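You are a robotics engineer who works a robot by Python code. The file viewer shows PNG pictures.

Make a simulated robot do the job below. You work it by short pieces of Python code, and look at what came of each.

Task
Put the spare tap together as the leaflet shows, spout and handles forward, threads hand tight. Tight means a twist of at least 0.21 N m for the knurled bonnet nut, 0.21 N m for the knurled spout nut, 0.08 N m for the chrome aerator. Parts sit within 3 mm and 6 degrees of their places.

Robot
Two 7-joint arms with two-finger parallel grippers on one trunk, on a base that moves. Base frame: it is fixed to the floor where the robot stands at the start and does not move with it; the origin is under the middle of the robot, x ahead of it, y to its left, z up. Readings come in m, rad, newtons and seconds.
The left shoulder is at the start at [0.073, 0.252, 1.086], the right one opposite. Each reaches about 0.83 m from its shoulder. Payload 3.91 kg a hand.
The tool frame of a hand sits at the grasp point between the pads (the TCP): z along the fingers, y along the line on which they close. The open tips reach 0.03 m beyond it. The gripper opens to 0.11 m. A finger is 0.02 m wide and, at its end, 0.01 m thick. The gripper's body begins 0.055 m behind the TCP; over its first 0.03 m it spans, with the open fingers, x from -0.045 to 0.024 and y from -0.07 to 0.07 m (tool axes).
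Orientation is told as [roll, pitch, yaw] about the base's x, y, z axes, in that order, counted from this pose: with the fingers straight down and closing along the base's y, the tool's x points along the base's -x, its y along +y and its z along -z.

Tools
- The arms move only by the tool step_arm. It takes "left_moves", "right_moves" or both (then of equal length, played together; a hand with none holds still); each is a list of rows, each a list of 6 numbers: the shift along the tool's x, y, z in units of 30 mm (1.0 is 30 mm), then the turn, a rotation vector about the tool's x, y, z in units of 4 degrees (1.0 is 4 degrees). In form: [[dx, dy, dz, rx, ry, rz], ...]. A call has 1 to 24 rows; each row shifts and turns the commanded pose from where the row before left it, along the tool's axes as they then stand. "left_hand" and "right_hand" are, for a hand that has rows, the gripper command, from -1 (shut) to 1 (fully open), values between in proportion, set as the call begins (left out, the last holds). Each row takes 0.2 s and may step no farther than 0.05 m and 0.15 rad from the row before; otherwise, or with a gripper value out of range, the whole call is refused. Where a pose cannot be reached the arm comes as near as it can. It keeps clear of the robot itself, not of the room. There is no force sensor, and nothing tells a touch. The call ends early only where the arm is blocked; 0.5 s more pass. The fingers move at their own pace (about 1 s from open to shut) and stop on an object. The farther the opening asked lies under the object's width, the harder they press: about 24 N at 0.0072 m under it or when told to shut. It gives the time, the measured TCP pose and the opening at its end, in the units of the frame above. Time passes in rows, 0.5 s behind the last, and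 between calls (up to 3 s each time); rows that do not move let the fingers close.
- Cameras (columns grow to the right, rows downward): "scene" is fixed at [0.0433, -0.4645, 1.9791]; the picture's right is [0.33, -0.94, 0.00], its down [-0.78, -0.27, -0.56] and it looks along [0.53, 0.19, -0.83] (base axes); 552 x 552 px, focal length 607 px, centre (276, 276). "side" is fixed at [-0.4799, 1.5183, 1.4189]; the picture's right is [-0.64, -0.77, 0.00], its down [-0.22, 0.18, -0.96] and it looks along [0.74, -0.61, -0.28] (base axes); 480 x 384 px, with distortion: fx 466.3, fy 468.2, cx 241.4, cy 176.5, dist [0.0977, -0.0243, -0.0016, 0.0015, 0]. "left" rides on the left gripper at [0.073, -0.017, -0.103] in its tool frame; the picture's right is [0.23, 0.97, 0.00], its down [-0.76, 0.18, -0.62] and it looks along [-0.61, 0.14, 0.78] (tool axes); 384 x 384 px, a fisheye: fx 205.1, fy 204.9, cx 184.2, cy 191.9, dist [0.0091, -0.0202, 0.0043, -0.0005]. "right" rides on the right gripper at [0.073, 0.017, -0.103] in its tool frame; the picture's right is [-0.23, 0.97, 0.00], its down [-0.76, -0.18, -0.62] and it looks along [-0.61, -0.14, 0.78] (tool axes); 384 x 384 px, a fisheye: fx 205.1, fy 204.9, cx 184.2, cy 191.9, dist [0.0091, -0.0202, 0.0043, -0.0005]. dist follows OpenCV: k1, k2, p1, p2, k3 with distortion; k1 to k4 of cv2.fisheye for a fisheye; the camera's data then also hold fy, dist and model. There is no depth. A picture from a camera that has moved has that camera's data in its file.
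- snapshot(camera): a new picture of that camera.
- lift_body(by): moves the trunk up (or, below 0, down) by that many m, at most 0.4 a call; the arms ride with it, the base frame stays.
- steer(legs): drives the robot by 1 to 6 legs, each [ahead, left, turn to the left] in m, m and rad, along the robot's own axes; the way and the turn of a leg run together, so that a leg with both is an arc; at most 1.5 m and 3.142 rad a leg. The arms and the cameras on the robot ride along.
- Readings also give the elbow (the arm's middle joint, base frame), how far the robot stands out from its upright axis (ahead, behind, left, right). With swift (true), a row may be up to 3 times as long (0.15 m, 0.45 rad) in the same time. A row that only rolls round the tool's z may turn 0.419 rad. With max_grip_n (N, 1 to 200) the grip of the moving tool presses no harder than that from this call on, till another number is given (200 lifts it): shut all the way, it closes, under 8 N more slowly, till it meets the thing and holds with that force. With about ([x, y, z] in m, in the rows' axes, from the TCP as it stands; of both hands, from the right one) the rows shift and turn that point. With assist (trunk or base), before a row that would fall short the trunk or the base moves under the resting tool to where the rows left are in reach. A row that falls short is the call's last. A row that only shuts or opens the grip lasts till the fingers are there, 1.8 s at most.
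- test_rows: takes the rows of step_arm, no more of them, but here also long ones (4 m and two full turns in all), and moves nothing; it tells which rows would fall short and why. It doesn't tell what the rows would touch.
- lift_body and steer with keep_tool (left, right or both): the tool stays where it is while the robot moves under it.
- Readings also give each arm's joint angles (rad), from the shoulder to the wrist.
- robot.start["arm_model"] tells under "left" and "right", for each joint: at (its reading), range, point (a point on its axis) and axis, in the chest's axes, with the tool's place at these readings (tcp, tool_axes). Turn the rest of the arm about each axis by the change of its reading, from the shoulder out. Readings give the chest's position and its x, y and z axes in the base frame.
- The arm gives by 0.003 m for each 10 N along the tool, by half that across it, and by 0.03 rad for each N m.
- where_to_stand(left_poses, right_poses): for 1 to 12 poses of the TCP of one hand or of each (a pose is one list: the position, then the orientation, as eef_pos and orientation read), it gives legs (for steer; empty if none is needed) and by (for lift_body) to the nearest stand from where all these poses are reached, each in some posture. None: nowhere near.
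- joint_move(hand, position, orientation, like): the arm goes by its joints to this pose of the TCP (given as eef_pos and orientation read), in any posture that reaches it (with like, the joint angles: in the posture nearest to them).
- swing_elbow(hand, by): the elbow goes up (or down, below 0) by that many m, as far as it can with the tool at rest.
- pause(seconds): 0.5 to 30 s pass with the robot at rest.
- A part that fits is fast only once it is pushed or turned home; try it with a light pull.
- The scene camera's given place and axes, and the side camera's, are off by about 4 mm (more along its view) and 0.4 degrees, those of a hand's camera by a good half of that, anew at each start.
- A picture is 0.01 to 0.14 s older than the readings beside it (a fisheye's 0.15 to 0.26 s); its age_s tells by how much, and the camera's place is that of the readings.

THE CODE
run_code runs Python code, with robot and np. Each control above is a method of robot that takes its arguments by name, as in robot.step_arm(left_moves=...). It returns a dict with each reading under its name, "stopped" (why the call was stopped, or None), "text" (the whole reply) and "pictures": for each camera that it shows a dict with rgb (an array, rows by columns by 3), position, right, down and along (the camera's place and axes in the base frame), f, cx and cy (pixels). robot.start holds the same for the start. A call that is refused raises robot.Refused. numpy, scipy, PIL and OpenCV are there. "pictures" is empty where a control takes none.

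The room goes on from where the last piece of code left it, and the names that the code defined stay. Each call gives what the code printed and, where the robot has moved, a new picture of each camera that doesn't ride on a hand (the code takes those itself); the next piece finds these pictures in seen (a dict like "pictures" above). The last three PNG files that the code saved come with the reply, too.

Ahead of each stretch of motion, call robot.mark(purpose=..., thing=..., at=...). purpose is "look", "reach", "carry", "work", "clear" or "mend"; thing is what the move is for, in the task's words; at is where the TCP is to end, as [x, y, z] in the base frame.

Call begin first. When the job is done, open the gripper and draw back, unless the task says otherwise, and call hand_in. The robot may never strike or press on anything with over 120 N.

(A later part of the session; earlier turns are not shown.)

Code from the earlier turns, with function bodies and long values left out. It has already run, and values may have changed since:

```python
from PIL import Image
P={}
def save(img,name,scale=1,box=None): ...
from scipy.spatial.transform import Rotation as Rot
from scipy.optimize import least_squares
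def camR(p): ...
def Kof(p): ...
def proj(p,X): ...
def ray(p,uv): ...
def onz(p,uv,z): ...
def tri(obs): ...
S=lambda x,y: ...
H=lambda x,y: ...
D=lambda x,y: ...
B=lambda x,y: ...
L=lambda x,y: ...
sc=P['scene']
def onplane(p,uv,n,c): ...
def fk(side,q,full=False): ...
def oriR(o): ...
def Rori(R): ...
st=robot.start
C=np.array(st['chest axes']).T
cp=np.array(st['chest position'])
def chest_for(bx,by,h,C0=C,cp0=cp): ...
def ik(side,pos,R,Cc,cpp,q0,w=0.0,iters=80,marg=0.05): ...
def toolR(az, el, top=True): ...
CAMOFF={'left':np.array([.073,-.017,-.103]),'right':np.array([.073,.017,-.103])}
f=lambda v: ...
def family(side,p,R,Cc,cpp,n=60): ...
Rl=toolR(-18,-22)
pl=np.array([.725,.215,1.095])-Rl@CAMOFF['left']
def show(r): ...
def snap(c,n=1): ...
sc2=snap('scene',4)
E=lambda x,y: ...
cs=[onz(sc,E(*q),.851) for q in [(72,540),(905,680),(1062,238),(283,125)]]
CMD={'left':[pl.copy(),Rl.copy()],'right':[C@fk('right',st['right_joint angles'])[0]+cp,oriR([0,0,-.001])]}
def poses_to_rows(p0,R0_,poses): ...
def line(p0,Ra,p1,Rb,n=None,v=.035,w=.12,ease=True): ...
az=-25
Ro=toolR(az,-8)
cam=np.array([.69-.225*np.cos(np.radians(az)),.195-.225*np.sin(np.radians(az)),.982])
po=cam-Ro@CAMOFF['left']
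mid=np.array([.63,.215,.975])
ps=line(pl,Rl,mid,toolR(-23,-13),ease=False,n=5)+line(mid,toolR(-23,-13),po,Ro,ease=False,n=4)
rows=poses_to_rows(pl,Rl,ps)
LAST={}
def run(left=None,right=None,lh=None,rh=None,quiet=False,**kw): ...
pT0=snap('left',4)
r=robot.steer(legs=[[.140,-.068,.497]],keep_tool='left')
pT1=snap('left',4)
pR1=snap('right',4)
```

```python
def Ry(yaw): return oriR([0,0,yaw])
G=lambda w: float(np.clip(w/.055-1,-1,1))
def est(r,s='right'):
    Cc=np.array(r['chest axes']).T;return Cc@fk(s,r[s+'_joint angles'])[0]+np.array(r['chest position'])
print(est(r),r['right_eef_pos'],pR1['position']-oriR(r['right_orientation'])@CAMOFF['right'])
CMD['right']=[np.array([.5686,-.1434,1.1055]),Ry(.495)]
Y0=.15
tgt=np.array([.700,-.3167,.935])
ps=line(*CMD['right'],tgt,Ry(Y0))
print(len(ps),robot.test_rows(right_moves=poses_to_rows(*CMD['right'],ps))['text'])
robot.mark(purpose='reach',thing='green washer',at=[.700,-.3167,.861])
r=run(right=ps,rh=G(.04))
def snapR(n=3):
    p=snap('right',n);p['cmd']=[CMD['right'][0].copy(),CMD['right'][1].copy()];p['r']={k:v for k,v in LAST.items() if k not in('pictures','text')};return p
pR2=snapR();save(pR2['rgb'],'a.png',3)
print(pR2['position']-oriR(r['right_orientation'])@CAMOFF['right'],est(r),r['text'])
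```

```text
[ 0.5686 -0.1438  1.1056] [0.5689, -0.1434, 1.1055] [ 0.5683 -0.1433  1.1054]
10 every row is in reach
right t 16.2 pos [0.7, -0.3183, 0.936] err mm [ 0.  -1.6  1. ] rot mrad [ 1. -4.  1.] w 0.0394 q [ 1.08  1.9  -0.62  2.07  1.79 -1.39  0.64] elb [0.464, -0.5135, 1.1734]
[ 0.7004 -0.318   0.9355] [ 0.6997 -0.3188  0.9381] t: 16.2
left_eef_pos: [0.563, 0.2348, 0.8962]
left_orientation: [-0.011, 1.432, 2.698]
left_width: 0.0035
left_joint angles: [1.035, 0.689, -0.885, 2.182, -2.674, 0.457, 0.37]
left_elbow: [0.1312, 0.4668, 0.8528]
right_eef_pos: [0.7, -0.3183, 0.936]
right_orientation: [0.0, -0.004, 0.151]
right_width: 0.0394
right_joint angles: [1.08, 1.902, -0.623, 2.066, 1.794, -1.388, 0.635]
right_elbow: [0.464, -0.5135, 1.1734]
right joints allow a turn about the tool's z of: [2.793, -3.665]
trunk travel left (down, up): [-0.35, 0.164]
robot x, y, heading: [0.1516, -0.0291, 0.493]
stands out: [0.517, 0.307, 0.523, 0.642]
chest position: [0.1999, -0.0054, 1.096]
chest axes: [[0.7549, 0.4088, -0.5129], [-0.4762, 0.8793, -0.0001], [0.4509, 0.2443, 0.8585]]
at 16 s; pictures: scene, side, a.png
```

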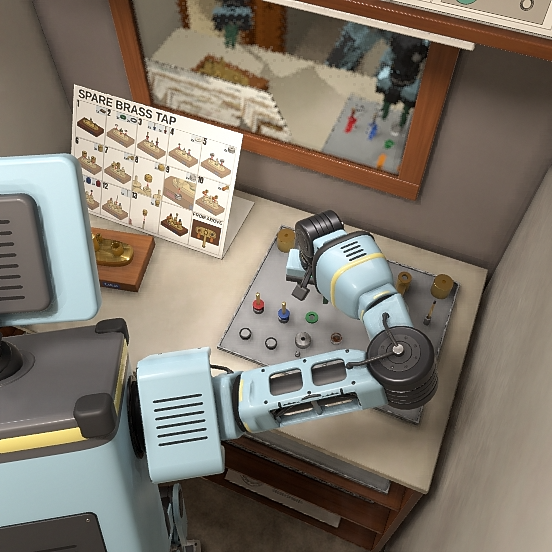

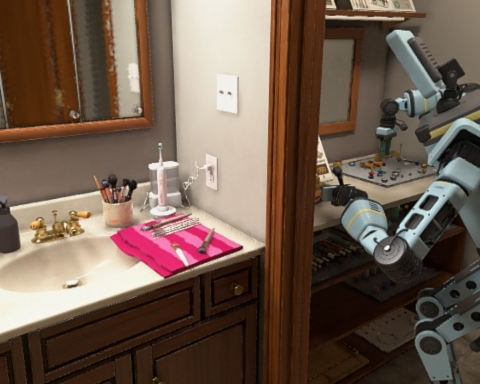

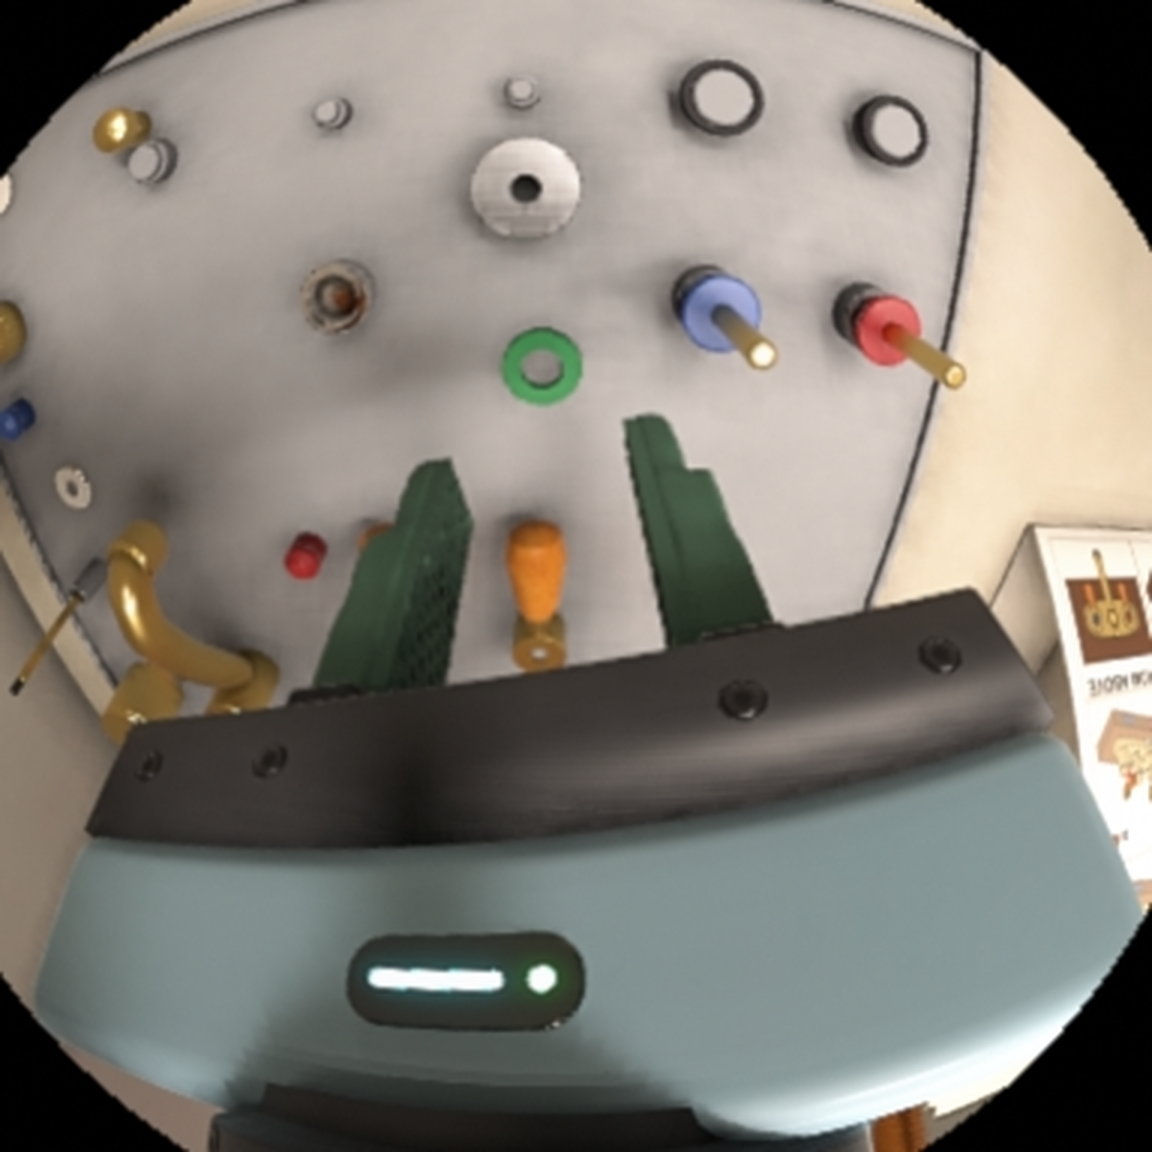

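```python
from scipy.ndimage import map_coordinates,gaussian_filter1d
from PIL import ImageDraw
def samp(p,X,order=3):
    uv=proj(p,X.reshape(-1,3))-.5
    im=p['rgb'].astype(float)
    return np.stack([map_coordinates(im[...,c],[uv[:,1],uv[:,0]],order=order,mode='nearest') for c in range(3)],-1).reshape(X.shape[:-1]+(3,))
def planeview(p,c,eu,ev,half=.025,N=600,grid=.005,gain=1.,circles=(),gamma=1.):
    c=np.array(c,float);t=((np.arange(N)+.5)/N*2-1)*half
    X=c+t[None,:,None]*np.array(eu)-t[:,None,None]*np.array(ev)
    a=np.clip(samp(p,X)*gain,0,255);a=255*(a/255)**gamma
    im=Image.fromarray(a.astype(np.uint8));d=ImageDraw.Draw(im)
    k=N/2/half
    for g in np.arange(-int(half/grid),int(half/grid)+1)*grid:
        for h in np.arange(-int(half/grid),int(half/grid)+1)*grid:
            x,y=N/2+g*k,N/2-h*k;col=(255,0,255) if abs(g)<1e-9 or abs(h)<1e-9 else (0,255,255)
            d.line([x-2,y,x+2,y],fill=col);d.line([x,y-2,x,y+2],fill=col)
        d.text((N/2+g*k-6,N-12),f'{g*1000:.0f}',fill=(0,0,255));d.text((2,N/2-g*k-5),f'{g*1000:.0f}',fill=(0,0,255))
    n=np.cross(eu,ev)
    for cc,rr in circles:
        a=np.linspace(0,2*np.pi,49)[:-1];Q=np.array(cc)+rr*np.stack([np.cos(a),np.sin(a),0*a],1)
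        o=p['position'];Q=o+(Q-o)*(((c-o)@n)/((Q-o)@n))[:,None]
        for q in Q:
            x,y=N/2+(q-c)@eu*k,N/2-(q-c)@ev*k;d.ellipse([x-1,y-1,x+1,y+1],fill=(255,0,0))
    return im
def top(p,c,**k): return planeview(p,c,np.array([0,-1.,0]),np.array([1.,0,0]),**k)   # up = +x, right = -y
def sidev(p,c,**k):
    d=np.array(c)-p['position'];d[2]=0;d/=np.linalg.norm(d)
    return planeview(p,c,np.array([d[1],-d[0],0]),np.array([0,0,1.]),**k)
def tile(ims,name,cols=None):
    cols=cols or len(ims);w,h=ims[0].size;rows=-(-len(ims)//cols);o=Image.new('RGB',(w*cols,h*rows))
    for i,im in enumerate(ims): o.paste(im,(w*(i%cols),h*(i//cols)))
    o.save(name)
def fitcirc(p,c,r,sign=0,ch=None,win=.0025,arcs=None,fixr=False,it=3):
    # edge fit of a level circle at height c[2]; sign>0: brighter outside
    c=np.array(c,float);a=np.radians(np.arange(0,360,6.))
    if arcs is not None: a=np.radians(np.concatenate([np.arange(u,v,5.) for u,v in arcs]))
    n=np.stack([np.cos(a),np.sin(a),0*a],1)
    for k in range(it):
        t=np.linspace(-win,win,41);I=samp(p,c+(r+t)[None,:,None]*n[:,None,:])
        if sign==0: g=np.linalg.norm(gaussian_filter1d(I,2,axis=1,order=1,mode='nearest'),axis=2)
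        else: g=sign*gaussian_filter1d(I@np.array(ch if ch is not None else [1,1,1.]),2,axis=1,order=1,mode='nearest')
        j=np.clip(g.argmax(1),1,39);i=np.arange(len(a));den=g[i,j-1]-2*g[i,j]+g[i,j+1]
        off=t[j]+np.clip(.5*(g[i,j-1]-g[i,j+1])/np.where(np.abs(den)<1e-9,-1e-9,den),-1,1)*(t[1]-t[0])
        A=np.c_[n[:,:2],np.ones(len(a))*(0 if fixr else 1)]
        s=least_squares(lambda v:(A@v-off)*1000,np.zeros(3),loss='cauchy',f_scale=.15,x_scale=1e-3)
        c[:2]+=s.x[:2];r+=0 if fixr else s.x[2];win=max(win*.7,.0012)
    return c,r,np.median(np.abs(s.fun))
for p in (P['left'],pR1,pR2,sc2):
    c,rr,e=fitcirc(p,[.7,-.3167,.833],.012,1,[1,-.5,.5],win=.005);print(c,rr,e,p['position'])
tile([top(pR2,[.7,-.3167,.833]),top(pR2,[.612,-.254,.84]),top(pR2,[.638,-.316,.845]),top(pR2,[.665,-.382,.84])],'a.png',2)
save(pR2['rgb'],'b.png',9,(120,110,270,240))
```

```text
[ 0.6965 -0.3121  0.833 ] 0.014400571700841778 0.3998737434165013 [0.3588 0.018  1.2799]
[ 0.6985 -0.3191  0.833 ] 0.014243310830840933 0.2805278501334183 [ 0.4959 -0.1632  1.2083]
[ 0.6966 -0.3213  0.833 ] 0.014297052159925784 0.14151258344528395 [ 0.6253 -0.3122  1.0382]
[ 0.6996 -0.3169  0.833 ] 0.014666944952477215 0.23416359570808248 [ 0.0433 -0.4645  1.9791]
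at 16 s; pictures: a.png, b.png
```

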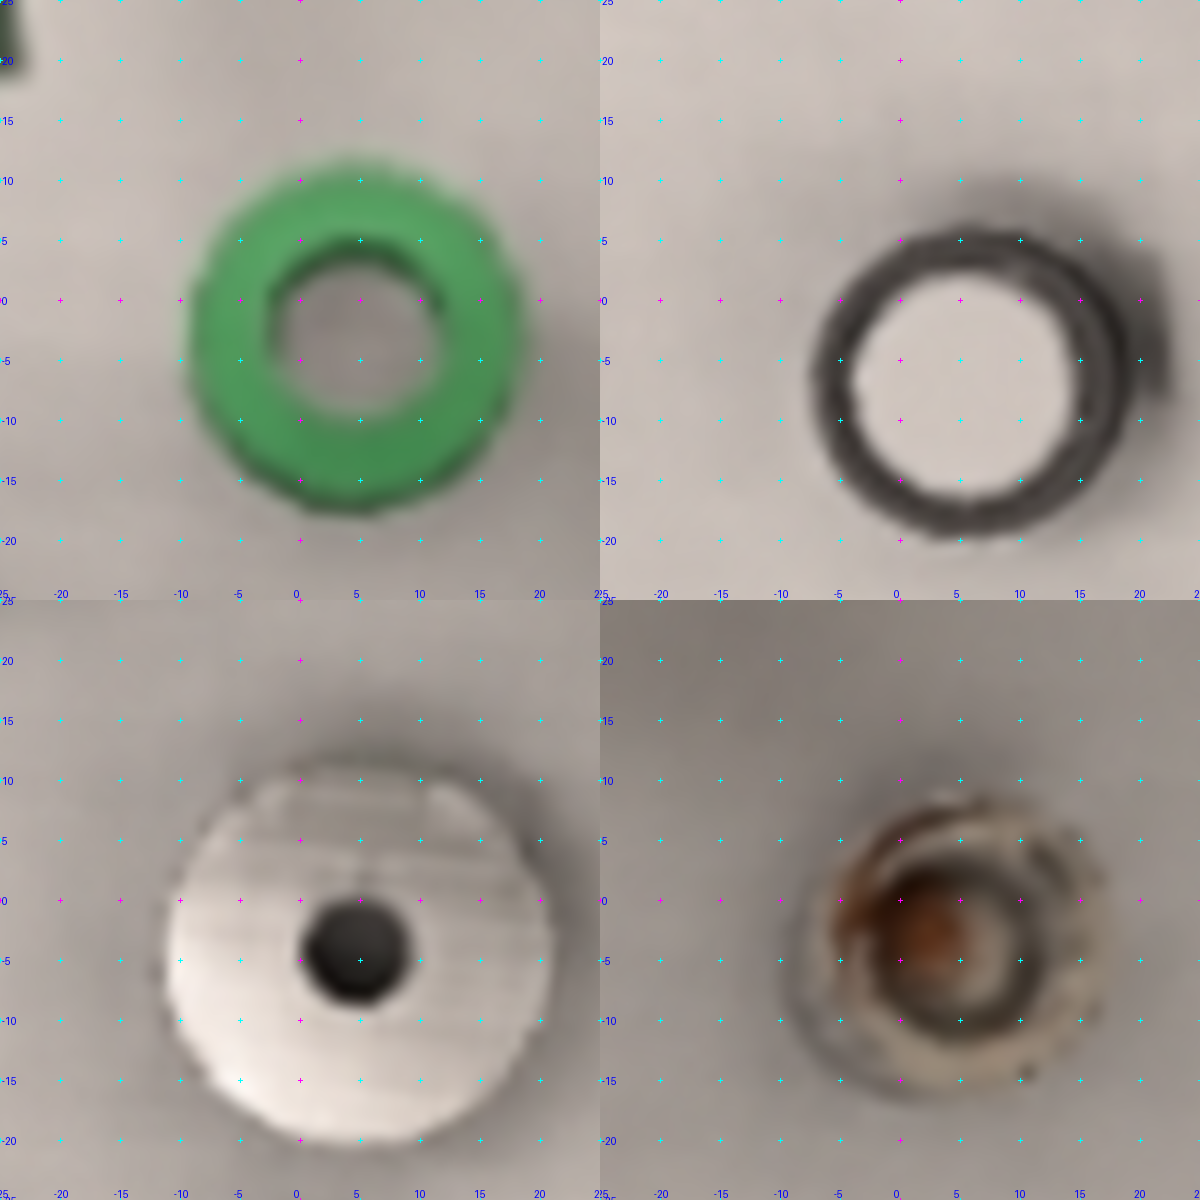

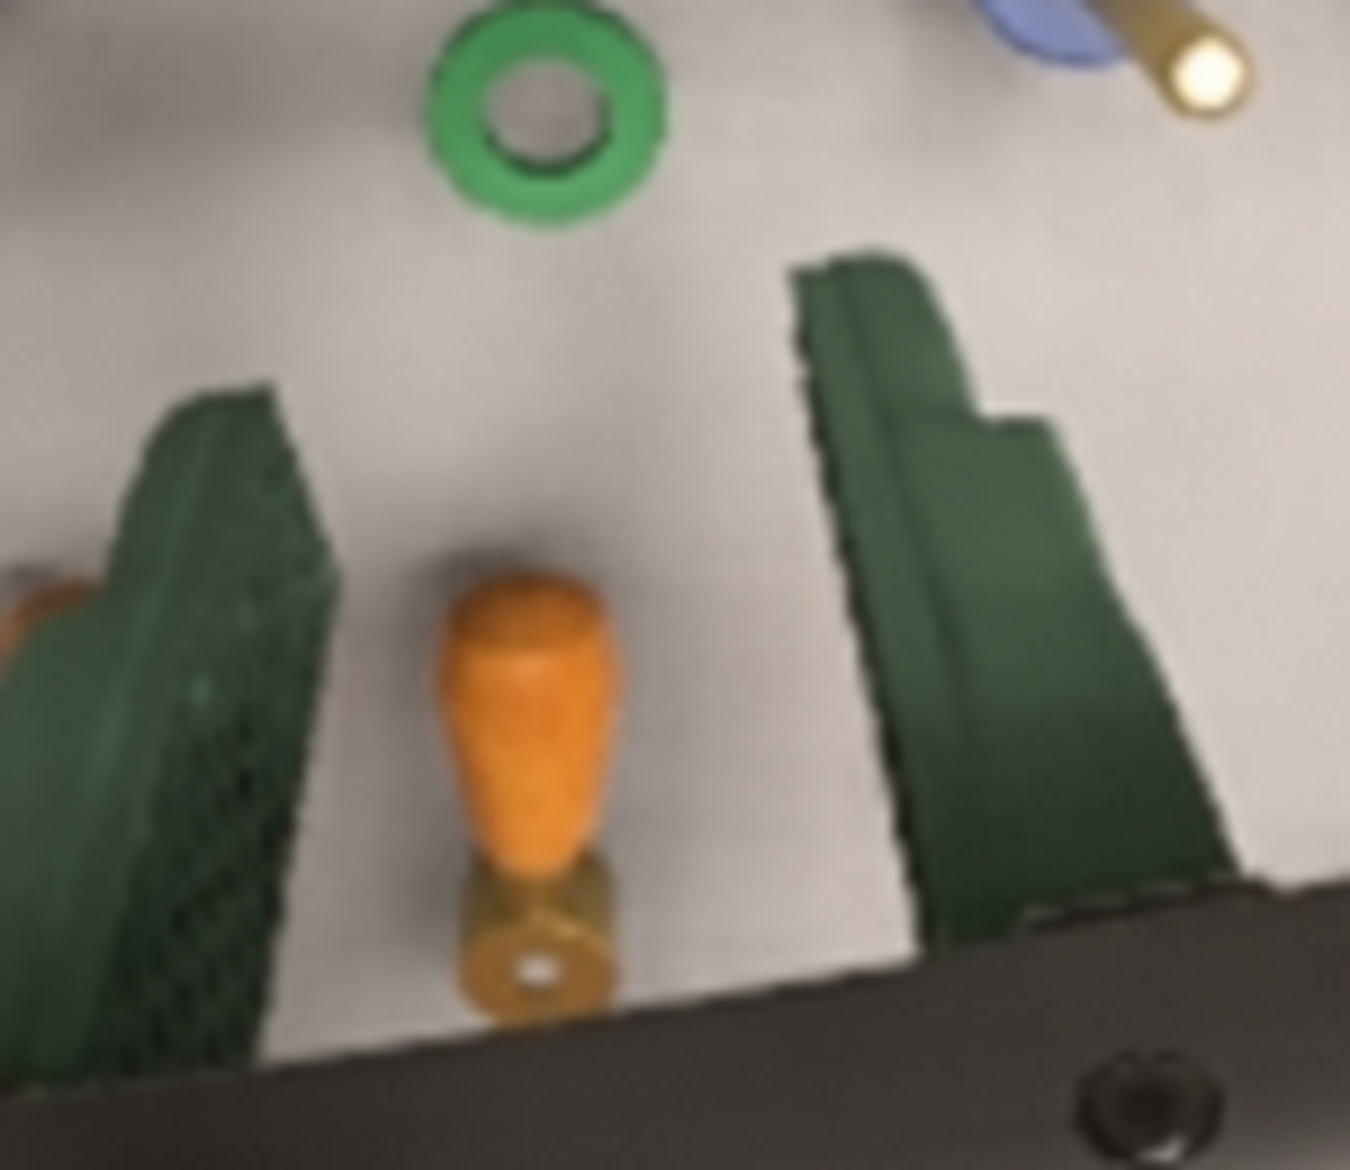

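```python
def crops(p,pts,half=10,scale=15,name='a.png',cols=4,gamma=1.):
    ims=[]
    for (u,v) in pts:
        u0,v0=int(round(u))-half,int(round(v))-half
        a=(255*(p['rgb']/255.)**gamma).astype(np.uint8)
        im=Image.fromarray(a).crop((u0,v0,u0+2*half,v0+2*half)).resize((2*half*scale,)*2,Image.BICUBIC);d=ImageDraw.Draw(im)
        x,y=(u-u0)*scale,(v-v0)*scale;d.line([x-8,y,x-3,y],fill=(255,0,0));d.line([x+3,y,x+8,y],fill=(255,0,0));d.line([x,y-8,x,y-3],fill=(255,0,0));d.line([x,y+3,x,y+8],fill=(255,0,0))
        d.text((2,2),f'{u:.1f},{v:.1f}',fill=(0,0,255));ims.append(im)
    if name: tile(ims,name,cols)
    return ims
al=np.array([-.608,-.142,.781]);al/=np.linalg.norm(al);rt=np.array([al[1],-al[0],0]);rt/=np.linalg.norm(rt)
MR={'right':np.stack([rt,np.cross(al,rt),al],1)}
al=al*[1,-1,1];rt=np.array([al[1],-al[0],0]);rt/=np.linalg.norm(rt);MR['left']=np.stack([rt,np.cross(al,rt),al],1)
def withpose(p,pos,R):
    q=dict(p);q['position']=np.array(pos);q['right'],q['down'],q['along']=R.T;return q
ptool=withpose(pR2,CAMOFF['right'],MR['right'])
fc=lambda w:np.array([[.01,-w/2,.03],[-.01,-w/2,.03],[.01,w/2,.03],[-.01,w/2,.03]])
a=proj(ptool,fc(.0394));b=proj(ptool,fc(.1102));print(a,b)
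tile(crops(pR2,a,name=None)+crops(pR1,b,name=None)+crops(P['right'],b,name=None),'a.png',4)
```

```text
[[154.9605 152.8645]
 [162.6537 174.7954]
 [208.1347 141.6872]
 [212.5102 165.0752]] [[112.522  163.2961]
 [122.1873 183.3193]
 [256.0789 133.3993]
 [257.3118 157.0799]]
at 16 s; pictures: a.png
```

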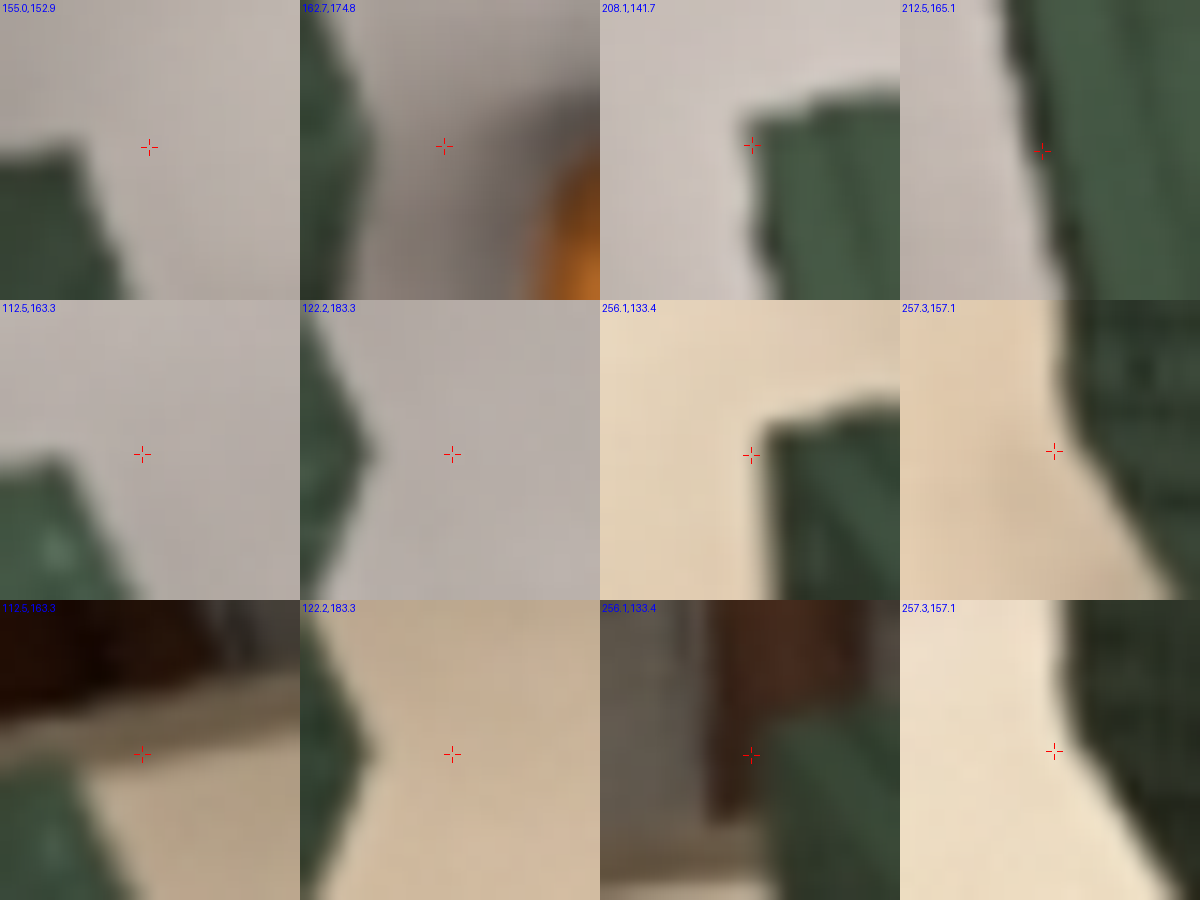

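```python
# ---------- bundle adjustment ----------
VIEWS={};OBS=[];LM={};FOBS=[]
def toolpose(p,side,r=None):
    Rc=camR(p);u,_,vt=np.linalg.svd(Rc);Rc=u@vt
    Rt=Rc@MR[side].T;pt=p['position']-Rt@CAMOFF[side]
    if r is not None:
        R2=oriR(r[side+'_orientation']);Rt=Rt@Rot.from_rotvec(.5*Rot.from_matrix(Rt.T@R2).as_rotvec()).as_matrix()
        pt=.5*(p['position']-Rt@CAMOFF[side])+.5*np.array(r[side+'_eef_pos'])
    return pt,Rt
def addview(n,p,cam,r=None):
    v=dict(p=p,cam=cam,d=np.zeros(6))
    if cam in('left','right'): v['tp'],v['tR']=toolpose(p,cam,r)
    VIEWS[n]=v
CAL={c:np.zeros(6) for c in('left','right','scene')};FING=np.array([.03,.01,.002])
def mount(cam,cal=None):
    cal=CAL[cam] if cal is None else cal
    return CAMOFF[cam]+cal[:3],Rot.from_rotvec(cal[3:]).as_matrix()@MR[cam]
def vtool(n,d=None):
    v=VIEWS[n];d=v['d'] if d is None else d
    return v['tp']+d[:3],Rot.from_rotvec(d[3:]).as_matrix()@v['tR']
def vcam(n,cal=None,d=None):
    v=VIEWS[n];cal=CAL[v['cam']] if cal is None else cal
    if v['cam']=='scene': return withpose(v['p'],v['p']['position']+cal[:3],Rot.from_rotvec(cal[3:]).as_matrix()@camR(v['p']))
    tp,tR=vtool(n,d);mp,mR=mount(v['cam'],cal)
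    return withpose(v['p'],tp+tR@mp,tR@mR)
def tcam(p,cam='right'): return withpose(p,*mount(cam))
EXTRA=[]
def ba(verbose=True):
    global FING
    used=sorted({o[0] for o in OBS},key=str);vs=[n for n in used if VIEWS[n]['cam']!='scene'];ls=sorted({o[1] for o in OBS});cs=['left','right','scene']
    x0=np.r_[np.concatenate([CAL[c] for c in cs]),FING,np.concatenate([VIEWS[n]['d'] for n in vs]),np.concatenate([LM[l] for l in ls])]
    by={n:[o for o in OBS if o[0]==n] for n in used}
    def un(x):
        return {c:x[6*i:6*i+6] for i,c in enumerate(cs)},x[18:21],{n:x[21+6*i:27+6*i] for i,n in enumerate(vs)},{l:x[21+6*len(vs)+3*i:24+6*len(vs)+3*i] for i,l in enumerate(ls)}
    def f(x,rep=False):
        cal,fg,d,lm=un(x);res=[]
        for n in used:
            c=vcam(n,cal[VIEWS[n]['cam']],d.get(n));o=by[n]
            e=proj(c,[lm[k[1]] for k in o])-np.array([k[2] for k in o]);res.append((e/np.array([k[3] for k in o])[:,None]).ravel())
            if rep: print(n,np.round(d[n]*1000,1) if n in d else '',{k[1]:tuple(np.round(q,1).tolist()) for k,q in zip(o,e) if np.abs(q).max()>rep})
        c=withpose(pR2,*mount('right',cal['right']))
        e=proj(c,[[sx*fg[1],sy*(w+fg[2])/2,fg[0]] for w,sx,sy,_ in FOBS])-np.array([o[3] for o in FOBS]);res.append(e.ravel()/.35)
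        if rep: print('fing',np.round(e.ravel(),1))
        res+= [(fg-[.03,.01,.001])/[.0003,.0005,.003],cal['left']/([.002]*3+[.004]*3),cal['right']/([.002]*3+[.004]*3),cal['scene']/([.005]*3+[.007]*3)]
        res+=[d[n]/([.0003]*3+[.0008]*3) for n in vs]
        res+=[np.atleast_1d(g(lm)) for g in EXTRA]
        return np.concatenate(res)
    s=least_squares(f,x0,x_scale=1e-3,loss='soft_l1',f_scale=2.,diff_step=None)
    cal,fg,d,lm=un(s.x);CAL.update(cal);FING=fg;LM.update(lm)
    for n in vs: VIEWS[n]['d']=d[n]
    sd_=np.sqrt(np.diag(np.linalg.pinv(s.jac.T@s.jac)));c2,_,_,l2=un(sd_)
    if verbose:
        f(s.x,.6);print('cal mm',{c:np.round(CAL[c]*1000,1).tolist() for c in cs},'sd',np.round(c2['right']*1000,1),'fing',FING)
        for l in ls: print(l,np.round(LM[l],4),np.round(l2[l]*1000,1))
addview('sc',sc2,'scene');addview('L0',P['left'],'left',st);addview('R0',P['right'],'right',st)
addview('R1',pR1,'right',dict(right_eef_pos=[0.5689,-0.1434,1.1055],right_orientation=[0.001,-0.001,0.495]));addview('R2',pR2,'right',pR2['r'])
FOBS=[(.0394,1,-1,(150.3,152.3)),(.0394,-1,-1,(158.2,174.0)),(.0394,1,1,(207.3,139.9)),(.1102,1,-1,(107.7,163.3)),(.1102,-1,-1,(117.2,183.1)),(.1102,1,1,(256.7,131.2)),(.1102,-1,1,(257.9,155.3))]
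SPEC={'green':(.0142,1,[1,-.5,.5]),'ring1':(.0095,-1,None),'ring2':(.0095,-1,None),'nut1':(.0046,1,None),'w1':(.011,-1,None),'w2':(.011,-1,None)}
LM.update(green=np.array([.698,-.319,.833]),ring1=np.array([.609,-.198,.84]),ring2=np.array([.606,-.258,.84]),nut1=np.array([.634,-.320,.846]),w1=np.array([.570,-.537,.832]),w2=np.array([.720,-.547,.832]))
def meas(n,l,sig=.3,win=.004,add=True,**k):
    c=vcam(n);r0,sg,ch=SPEC[l];cc,rr,e=fitcirc(c,LM[l],r0,sg,ch,win=win,**k);uv=proj(c,cc)[0]
    if add:
        OBS[:]=[o for o in OBS if not(o[0]==n and o[1]==l)];OBS.append((n,l,uv,sig))
    return cc,rr,e
ims=[]
for n,ls in {'sc':list(SPEC),'R0':['ring1','ring2','w1'],'L0':['green','ring1','ring2'],'R1':list(SPEC),'R2':['green','ring1','ring2','nut1','w2']}.items():
    for l in ls:
        cc,rr,e=meas(n,l,win=.006 if l!='nut1' else .005);print(n,l,cc,round(rr,4),round(e,2));ims.append(top(vcam(n),cc,N=200,half=.02,grid=.01,circles=[(cc,rr)]))
tile(ims,'a.png',6)
```

```text
sc green [ 0.6996 -0.3169  0.833 ] 0.0147 0.23
sc ring1 [ 0.6123 -0.1952  0.84  ] 0.0093 0.27
sc ring2 [ 0.6083 -0.255   0.84  ] 0.0097 0.17
sc nut1 [ 0.6367 -0.3164  0.846 ] 0.0042 0.07
sc w1 [ 0.5724 -0.5349  0.832 ] 0.0113 0.18
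sc w2 [ 0.7214 -0.5453  0.832 ] 0.0113 0.24
R0 ring1 [ 0.6089 -0.1999  0.84  ] 0.0087 0.13
R0 ring2 [ 0.6052 -0.2593  0.84  ] 0.0085 0.19
R0 w1 [ 0.5702 -0.542   0.832 ] 0.0115 0.36
L0 green [ 0.6942 -0.3104  0.833 ] 0.0144 0.41
L0 ring1 [ 0.6082 -0.1922  0.84  ] 0.0091 0.12
L0 ring2 [ 0.6043 -0.2515  0.84  ] 0.0084 0.19
R1 green [ 0.6991 -0.3189  0.833 ] 0.0142 0.29
R1 ring1 [ 0.6109 -0.1982  0.84  ] 0.0096 0.15
R1 ring2 [ 0.6079 -0.2583  0.84  ] 0.0094 0.12
R1 nut1 [ 0.6365 -0.3192  0.846 ] 0.0041 0.13
R1 w1 [ 0.5735 -0.537   0.832 ] 0.0114 0.2
R1 w2 [ 0.7225 -0.5485  0.832 ] 0.0114 0.3
R2 green [ 0.6969 -0.3215  0.833 ] 0.0143 0.13
R2 ring1 [ 0.6087 -0.1994  0.84  ] 0.0093 0.11
R2 ring2 [ 0.605  -0.2593  0.84  ] 0.0093 0.08
R2 nut1 [ 0.6337 -0.3208  0.846 ] 0.0045 0.06
R2 w2 [ 0.7191 -0.5516  0.832 ] 0.0116 0.19
at 16 s; pictures: a.png
```

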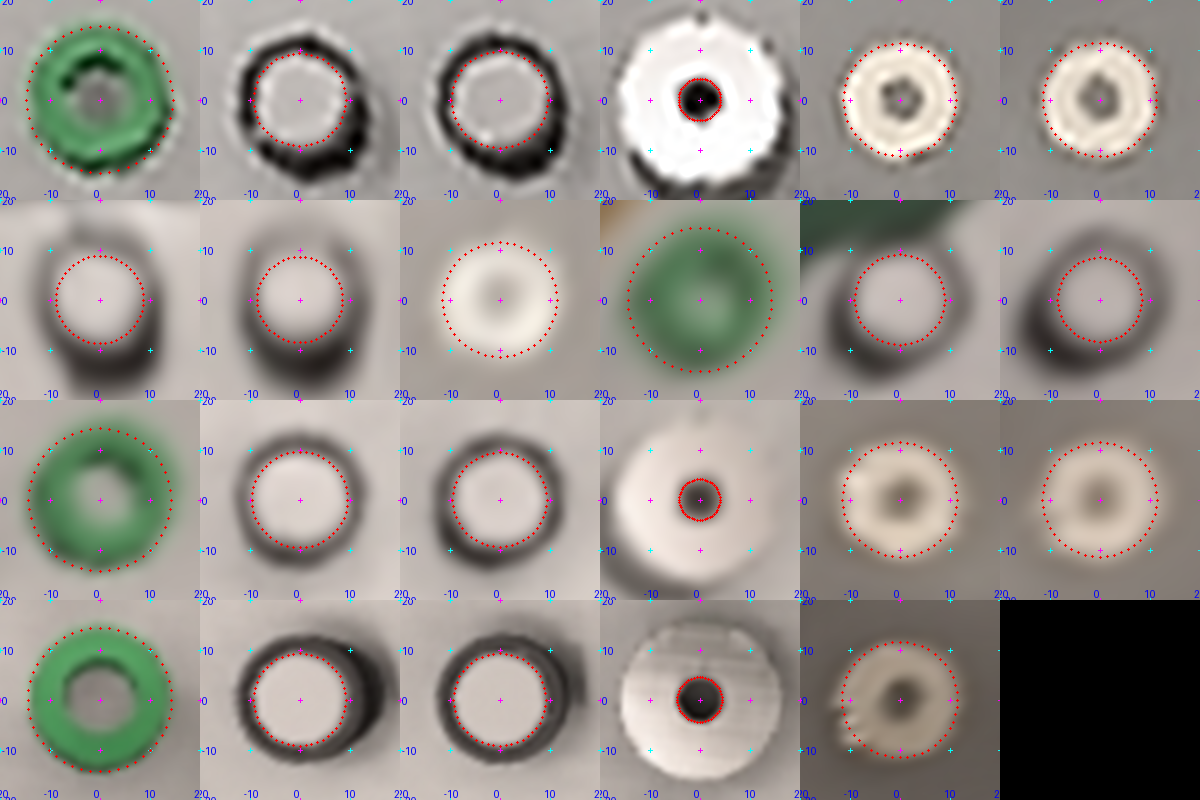

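```python
OBS[:]=[o for o in OBS if not(o[0]=='L0' and o[1]=='green')]
EXTRA[:]=[lambda lm:np.array([(lm['w1'][2]-lm['w2'][2])/.0001,(lm['ring1'][2]-lm['ring2'][2])/.0001,(lm['green'][2]-lm['w1'][2]-.0005)/.0005])]
ba()
```

```text
L0 [ 0.  -0.   0.  -0.1 -0.  -0. ] {}
R0 [ 0.1  0.3  0.1  0.6 -0.4  0.6] {}
R1 [-0.3 -0.4  0.1 -1.2  0.5 -1.1] {}
R2 [ 0.2  0.1 -0.3  0.2 -0.2  0.3] {}
sc  {}
fing [-0.1  0.  -0.   0.2  0.2  0.  -0.1 -0.1  0.2 -0.  -0.2  0.2 -0.1 -0.1]
cal mm {'left': [-0.1, -1.0, -0.6, 2.5, -0.7, 0.8], 'right': [-3.4, 1.1, 1.9, -2.8, 5.2, 1.5], 'scene': [-2.7, -0.6, 5.7, -2.4, 1.9, -0.3]} sd [0.5 0.4 0.8 2.1 2.  1.4] fing [0.03   0.0098 0.0024]
green [ 0.6999 -0.3193  0.828 ] [0.8 0.5 1.7]
nut1 [ 0.6361 -0.3187  0.842 ] [0.6 0.4 1.7]
ring1 [ 0.611  -0.1967  0.8369] [0.6 0.5 1.2]
ring2 [ 0.6072 -0.2569  0.8369] [0.6 0.5 1.2]
w1 [ 0.572  -0.539   0.8277] [0.9 1.  1.6]
w2 [ 0.7217 -0.5498  0.8277] [1.  1.2 1.6]
at 16 s; pictures: none, as the robot has not moved
```

```python
OFF=np.array([.0003,-.0013,.0005])
def go(p,R=None,via=(),g=None,n=None,v=.035,w=.12,hold=0,**kw):
    R=CMD['right'][1] if R is None else R
    ps=line(*CMD['right'],np.array(p,float)-OFF,R,n=n,v=v,w=w)
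    return run(right=ps+[ps[-1]]*hold,rh=g,**kw)
NV=[2]
def look(lms=(),n=3,**k):
    p=snapR(n);NV[0]+=1;nm=f'R{NV[0]}';addview(nm,p,'right',p['r'])
    for l in lms:
        cc,rr,e=meas(nm,l,**k);print(nm,l,cc,round(rr,4),round(e,2),'d',np.round((cc-LM[l])[:2]*1000,1))
    return nm
r=go([.70,-.3193,.874],n=3)
nm=look(['green','nut1','ring1','ring2']);ba()
tp,tR=vtool(nm);print('tool',tp,Rori(tR),'cmd',CMD['right'][0])
save(VIEWS[nm]['p']['rgb'],'a.png',3)
```

```text
right t 17.3 pos [0.7004, -0.3171, 0.8746] err mm [0.7 0.9 1.1] rot mrad [ 1. -4.  1.] w 0.0394 q [ 1.02  1.85 -0.73  2.07  1.68 -1.24  0.67] elb [0.4812, -0.5107, 1.1617]
R3 green [ 0.699  -0.3182  0.828 ] 0.0148 0.21 d [-0.8  1.1]
R3 nut1 [ 0.6347 -0.3174  0.842 ] 0.0047 0.03 d [-1.4  1.3]
R3 ring1 [ 0.6097 -0.1945  0.8369] 0.0096 0.11 d [-1.2  2.3]
R3 ring2 [ 0.6059 -0.2552  0.8369] 0.0095 0.08 d [-1.4  1.7]
L0 [ 0.  -0.   0.  -0.1 -0.  -0. ] {}
R0 [ 0.2  0.3  0.1  0.6 -0.6  0.6] {}
R1 [-0.4 -0.5  0.1 -1.3  0.5 -1.2] {}
R2 [-0.3  0.8 -0.1  0.6  0.2  0.2] {}
R3 [ 0.5 -0.4 -0.2 -0.2 -0.2  0.2] {}
sc  {}
fing [-0.1  0.  -0.   0.2  0.3  0.  -0.1 -0.1  0.2  0.  -0.3  0.2 -0.1 -0.1]
cal mm {'left': [-0.1, -1.0, -0.7, 2.6, -0.8, 0.8], 'right': [-3.3, 0.8, 1.8, -4.9, 5.3, 0.8], 'scene': [-2.0, -0.3, 4.6, -1.5, 2.2, -0.6]} sd [0.5 0.3 0.8 1.9 1.8 1.4] fing [0.03   0.0098 0.0024]
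green [ 0.6994 -0.3186  0.8282] [0.8 0.4 1.5]
nut1 [ 0.6353 -0.3178  0.8431] [0.5 0.4 1.6]
ring1 [ 0.6103 -0.1961  0.8381] [0.6 0.5 1. ]
ring2 [ 0.6066 -0.2562  0.8381] [0.5 0.4 1. ]
w1 [ 0.5717 -0.5378  0.8278] [0.9 1.  1.5]
w2 [ 0.7211 -0.5486  0.8278] [1.  1.2 1.5]
tool [ 0.7008 -0.3178  0.8741] [-0.     -0.0031  0.1515] cmd [ 0.6997 -0.318   0.8735]
at 17 s; pictures: scene, side, a.png
```

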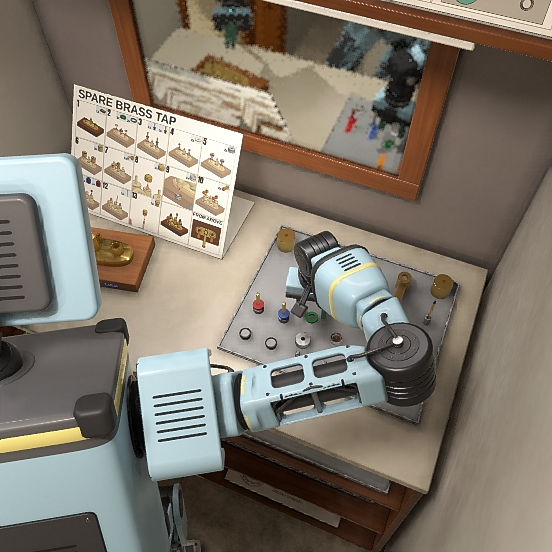

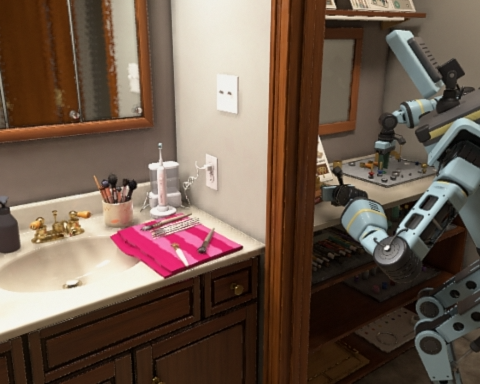

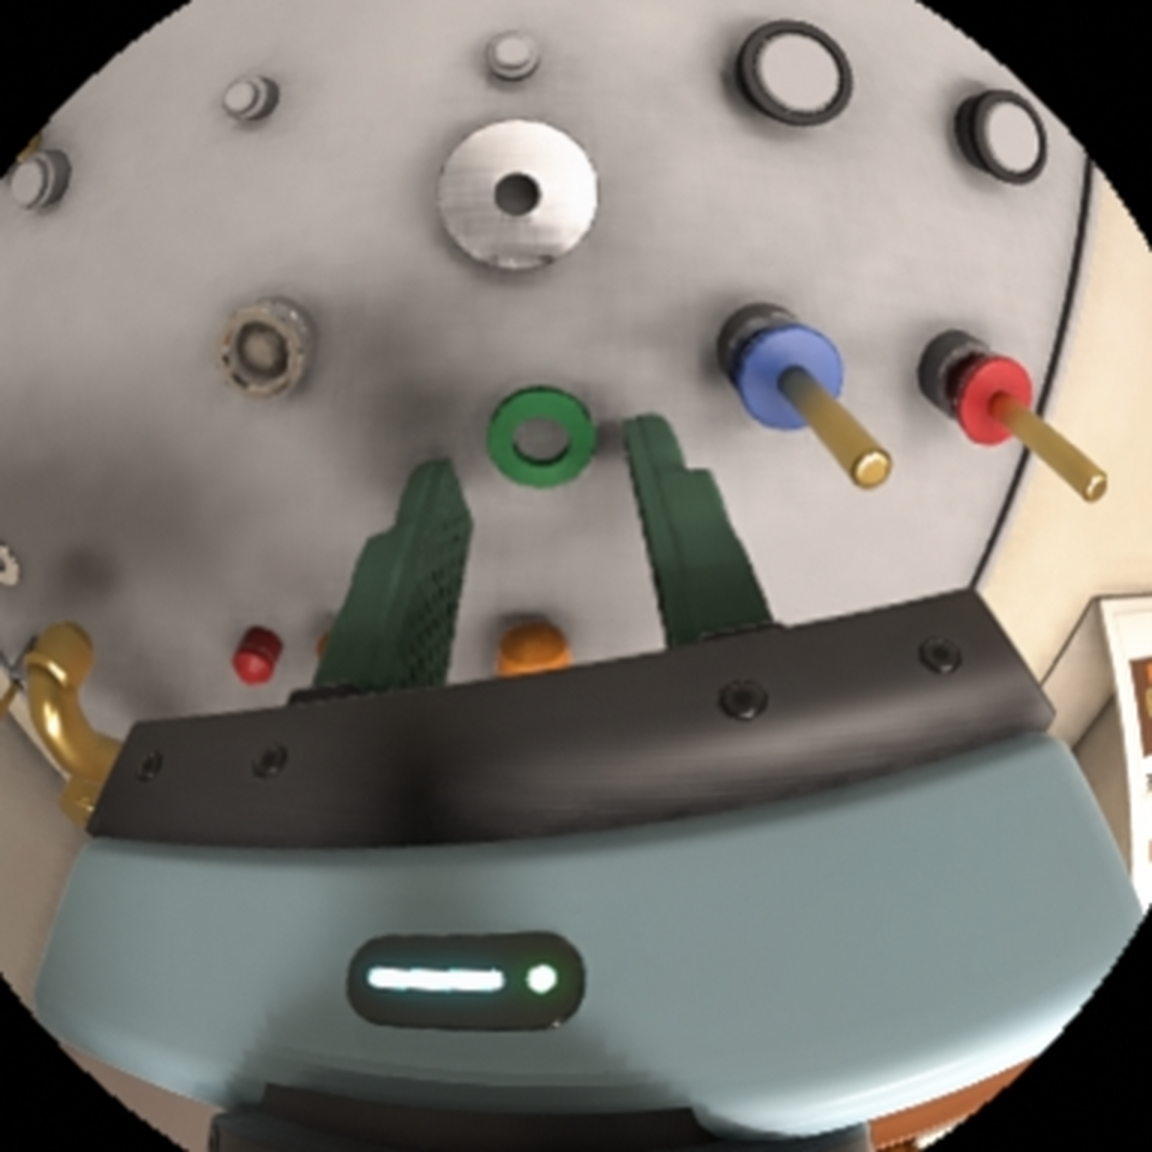

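```python
OFF6=np.zeros(6);FIXV={}
def ba(verbose=True,showlm=None):
    global FING,OFF,OFF6
    used=sorted({o[0] for o in OBS},key=str);vs=[n for n in used if VIEWS[n]['cam']!='scene'];ls=sorted({o[1] for o in OBS});cs=['left','right','scene']
    x0=np.r_[np.concatenate([CAL[c] for c in cs]),FING,OFF6,np.concatenate([VIEWS[n]['d'] for n in vs]),np.concatenate([LM[l] for l in ls])]
    by={n:[o for o in OBS if o[0]==n] for n in used}
    def un(x):
        return {c:x[6*i:6*i+6] for i,c in enumerate(cs)},x[18:21],x[21:27],{n:x[27+6*i:33+6*i] for i,n in enumerate(vs)},{l:x[27+6*len(vs)+3*i:30+6*len(vs)+3*i] for i,l in enumerate(ls)}
    def f(x,rep=False):
        cal,fg,of,d,lm=un(x);res=[]
        for n in used:
            v=VIEWS[n];c=vcam(n,cal[v['cam']],d.get(n));o=by[n];ce=''
            e=proj(c,[lm[k[1]] for k in o])-np.array([k[2] for k in o]);res.append((e/np.array([k[3] for k in o])[:,None]).ravel())
            if v['cam']=='right' and 'cmd' in v['p']:
                tp,tR=vtool(n,d[n]);ce=np.r_[tp-v['p']['cmd'][0],Rot.from_matrix(tR@v['p']['cmd'][1].T).as_rotvec()]-of
                res.append(ce/np.array(v.get('sig',[.0004]*3+[.0015]*3)));ce=np.round(ce*1000,1)
            if rep: print(n,np.round(d[n]*1000,1) if n in d else '',ce,{k[1]:tuple(np.round(q,1).tolist()) for k,q in zip(o,e) if np.abs(q).max()>rep})
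        c=withpose(pR2,*mount('right',cal['right']))
        e=proj(c,[[sx*fg[1],sy*(w+fg[2])/2,fg[0]] for w,sx,sy,_ in FOBS])-np.array([o[3] for o in FOBS]);res.append(e.ravel()/.3)
        res+= [(fg-[.03,.01,.001])/[.0002,.0005,.003],cal['left']/([.002]*3+[.004]*3),cal['right']/([.002]*3+[.004]*3),cal['scene']/([.005]*3+[.007]*3),of/([.001]*3+[.005]*3)]
        res+=[d[n]/([.0007]*3+[.001]*3) for n in vs]
        res+=[np.atleast_1d(g(lm)) for g in EXTRA]
        return np.concatenate(res)
    s=least_squares(f,x0,x_scale=1e-3,loss='soft_l1',f_scale=2.,max_nfev=15,ftol=1e-5)
    cal,fg,of,d,lm=un(s.x);CAL.update(cal);FING=fg;LM.update(lm);OFF6=of;OFF=of[:3].copy()
    for n in vs: VIEWS[n]['d']=d[n]
    sd_=np.sqrt(np.diag(np.linalg.pinv(s.jac.T@s.jac)));c2,_,_,_,l2=un(sd_)
    if verbose:
        f(s.x,.5);print('cal mm',{c:np.round(CAL[c]*1000,1).tolist() for c in cs},'sd',np.round(c2['right']*1000,1),'fing',FING,'off',np.round(of*1000,1))
        for l in (showlm or ls): print(l,np.round(LM[l],4),np.round(l2[l]*1000,1))
OBS[:]=[(o[0],o[1],o[2],.15 if o[0] in('R2','R3') else .25) for o in OBS]
ba()
g=LM['green']
r=go([g[0],g[1],.8565],n=2)
nm=look(['nut1','ring1','ring2'],sig=.15);VIEWS[nm]['sig']=[.0004,.0004,.003,.0015,.0015,.0015];ba()
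tp,tR=vtool(nm);print('tool',tp,Rori(tR),'cmd',CMD['right'][0])
save(VIEWS[nm]['p']['rgb'],'a.png',9,(120,110,250,220))
```

```text
L0 [ 0.  -0.1  0.1 -0.1 -0.  -0. ]  {}
R0 [ 0.6  0.9  0.2  0.6 -0.5  0.5]  {}
R1 [-1.  -0.9  0.6 -0.7  0.4 -1.6]  {}
R2 [-0.4  0.9 -0.5  0.1  0.2  0.4] [-0.7 -0.3 -0.  -0.1  0.2  0.6] {}
R3 [ 0.6 -0.6 -0.5 -0.2 -0.   0.4] [ 0.8  0.3  0.1  0.1 -0.4 -0.4] {}
sc   {}
cal mm {'left': [-0.1, -1.1, -0.6, 2.6, -0.8, 0.8], 'right': [-3.5, 1.0, 2.2, -3.3, 4.7, 0.9], 'scene': [-0.6, -0.3, 2.6, -1.6, 2.4, -0.2]} sd [0.5 0.3 0.7 2.1 2.1 1.6] fing [0.03   0.0098 0.0022] off [ 0.4 -0.2  0.2  0.4 -2.5  2.1]
green [ 0.6989 -0.3187  0.8289] [0.8 0.5 1.3]
nut1 [ 0.6354 -0.318   0.8432] [0.6 0.5 1.4]
ring1 [ 0.6106 -0.1966  0.8378] [0.6 0.6 1. ]
ring2 [ 0.6068 -0.2565  0.8377] [0.6 0.5 1. ]
w1 [ 0.5716 -0.5375  0.8285] [0.9 1.  1.3]
w2 [ 0.7206 -0.5481  0.8285] [0.9 1.1 1.3]
right t 18.0 pos [0.6985, -0.3175, 0.8577] err mm [-0.1  1.   1.4] rot mrad [ 1. -2.  3.] w 0.0394 q [ 1.    1.84 -0.76  2.07  1.65 -1.2   0.68] elb [0.4796, -0.5102, 1.1538]
R4 nut1 [ 0.6337 -0.3173  0.8432] 0.0045 0.06 d [-1.8  0.7]
R4 ring1 [ 0.6096 -0.1998  0.8378] 0.0092 0.1 d [-1.  -3.2]
R4 ring2 [ 0.606  -0.258   0.8377] 0.0092 0.07 d [-0.8 -1.4]
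L0 [-0.  -0.1  0.1 -0.1 -0.  -0. ]  {}
R0 [ 0.5  0.8  0.3  0.5 -0.4  0.5]  {}
R1 [-1.1 -0.6  0.4 -0.4  0.4 -1.6]  {}
R2 [-0.8  0.9 -1.1  0.1  0.3  0.6] [-1.1 -0.5 -0.  -0.3  0.1  0.5] {}
R3 [ 0.1 -0.5 -1.3 -0.2 -0.   0.6] [ 0.3  0.1 -0.1 -0.1 -0.6 -0.5] {}
R4 [ 1.  -0.4  3.1  0.   0.1 -0.4] [0.6 0.3 4.7 0.4 0.3 0.2] {}
sc   {}
cal mm {'left': [0.2, -0.9, -0.4, 2.2, -0.1, 0.9], 'right': [-3.8, 0.8, 2.1, -4.0, 7.1, 0.7], 'scene': [-0.9, -0.5, 3.1, -1.6, 2.9, -0.0]} sd [0.5 0.3 0.7 2.  2.1 1.5] fing [0.03   0.0097 0.0021] off [ 0.5  0.  -0.4  0.5 -2.4  2.4]
green [ 0.6985 -0.3186  0.828 ] [0.7 0.4 1.4]
nut1 [ 0.635  -0.3179  0.8424] [0.6 0.4 1.4]
ring1 [ 0.61   -0.1964  0.837 ] [0.6 0.5 1.1]
ring2 [ 0.6063 -0.2565  0.837 ] [0.6 0.4 1.1]
w1 [ 0.5712 -0.5377  0.8277] [0.8 0.9 1.3]
w2 [ 0.7203 -0.5482  0.8277] [0.9 1.1 1.3]
tool [ 0.6996 -0.3181  0.8607] [ 0.0006 -0.0022  0.1526] cmd [ 0.6986 -0.3185  0.8563]
at 18 s; pictures: scene, side, a.png
```

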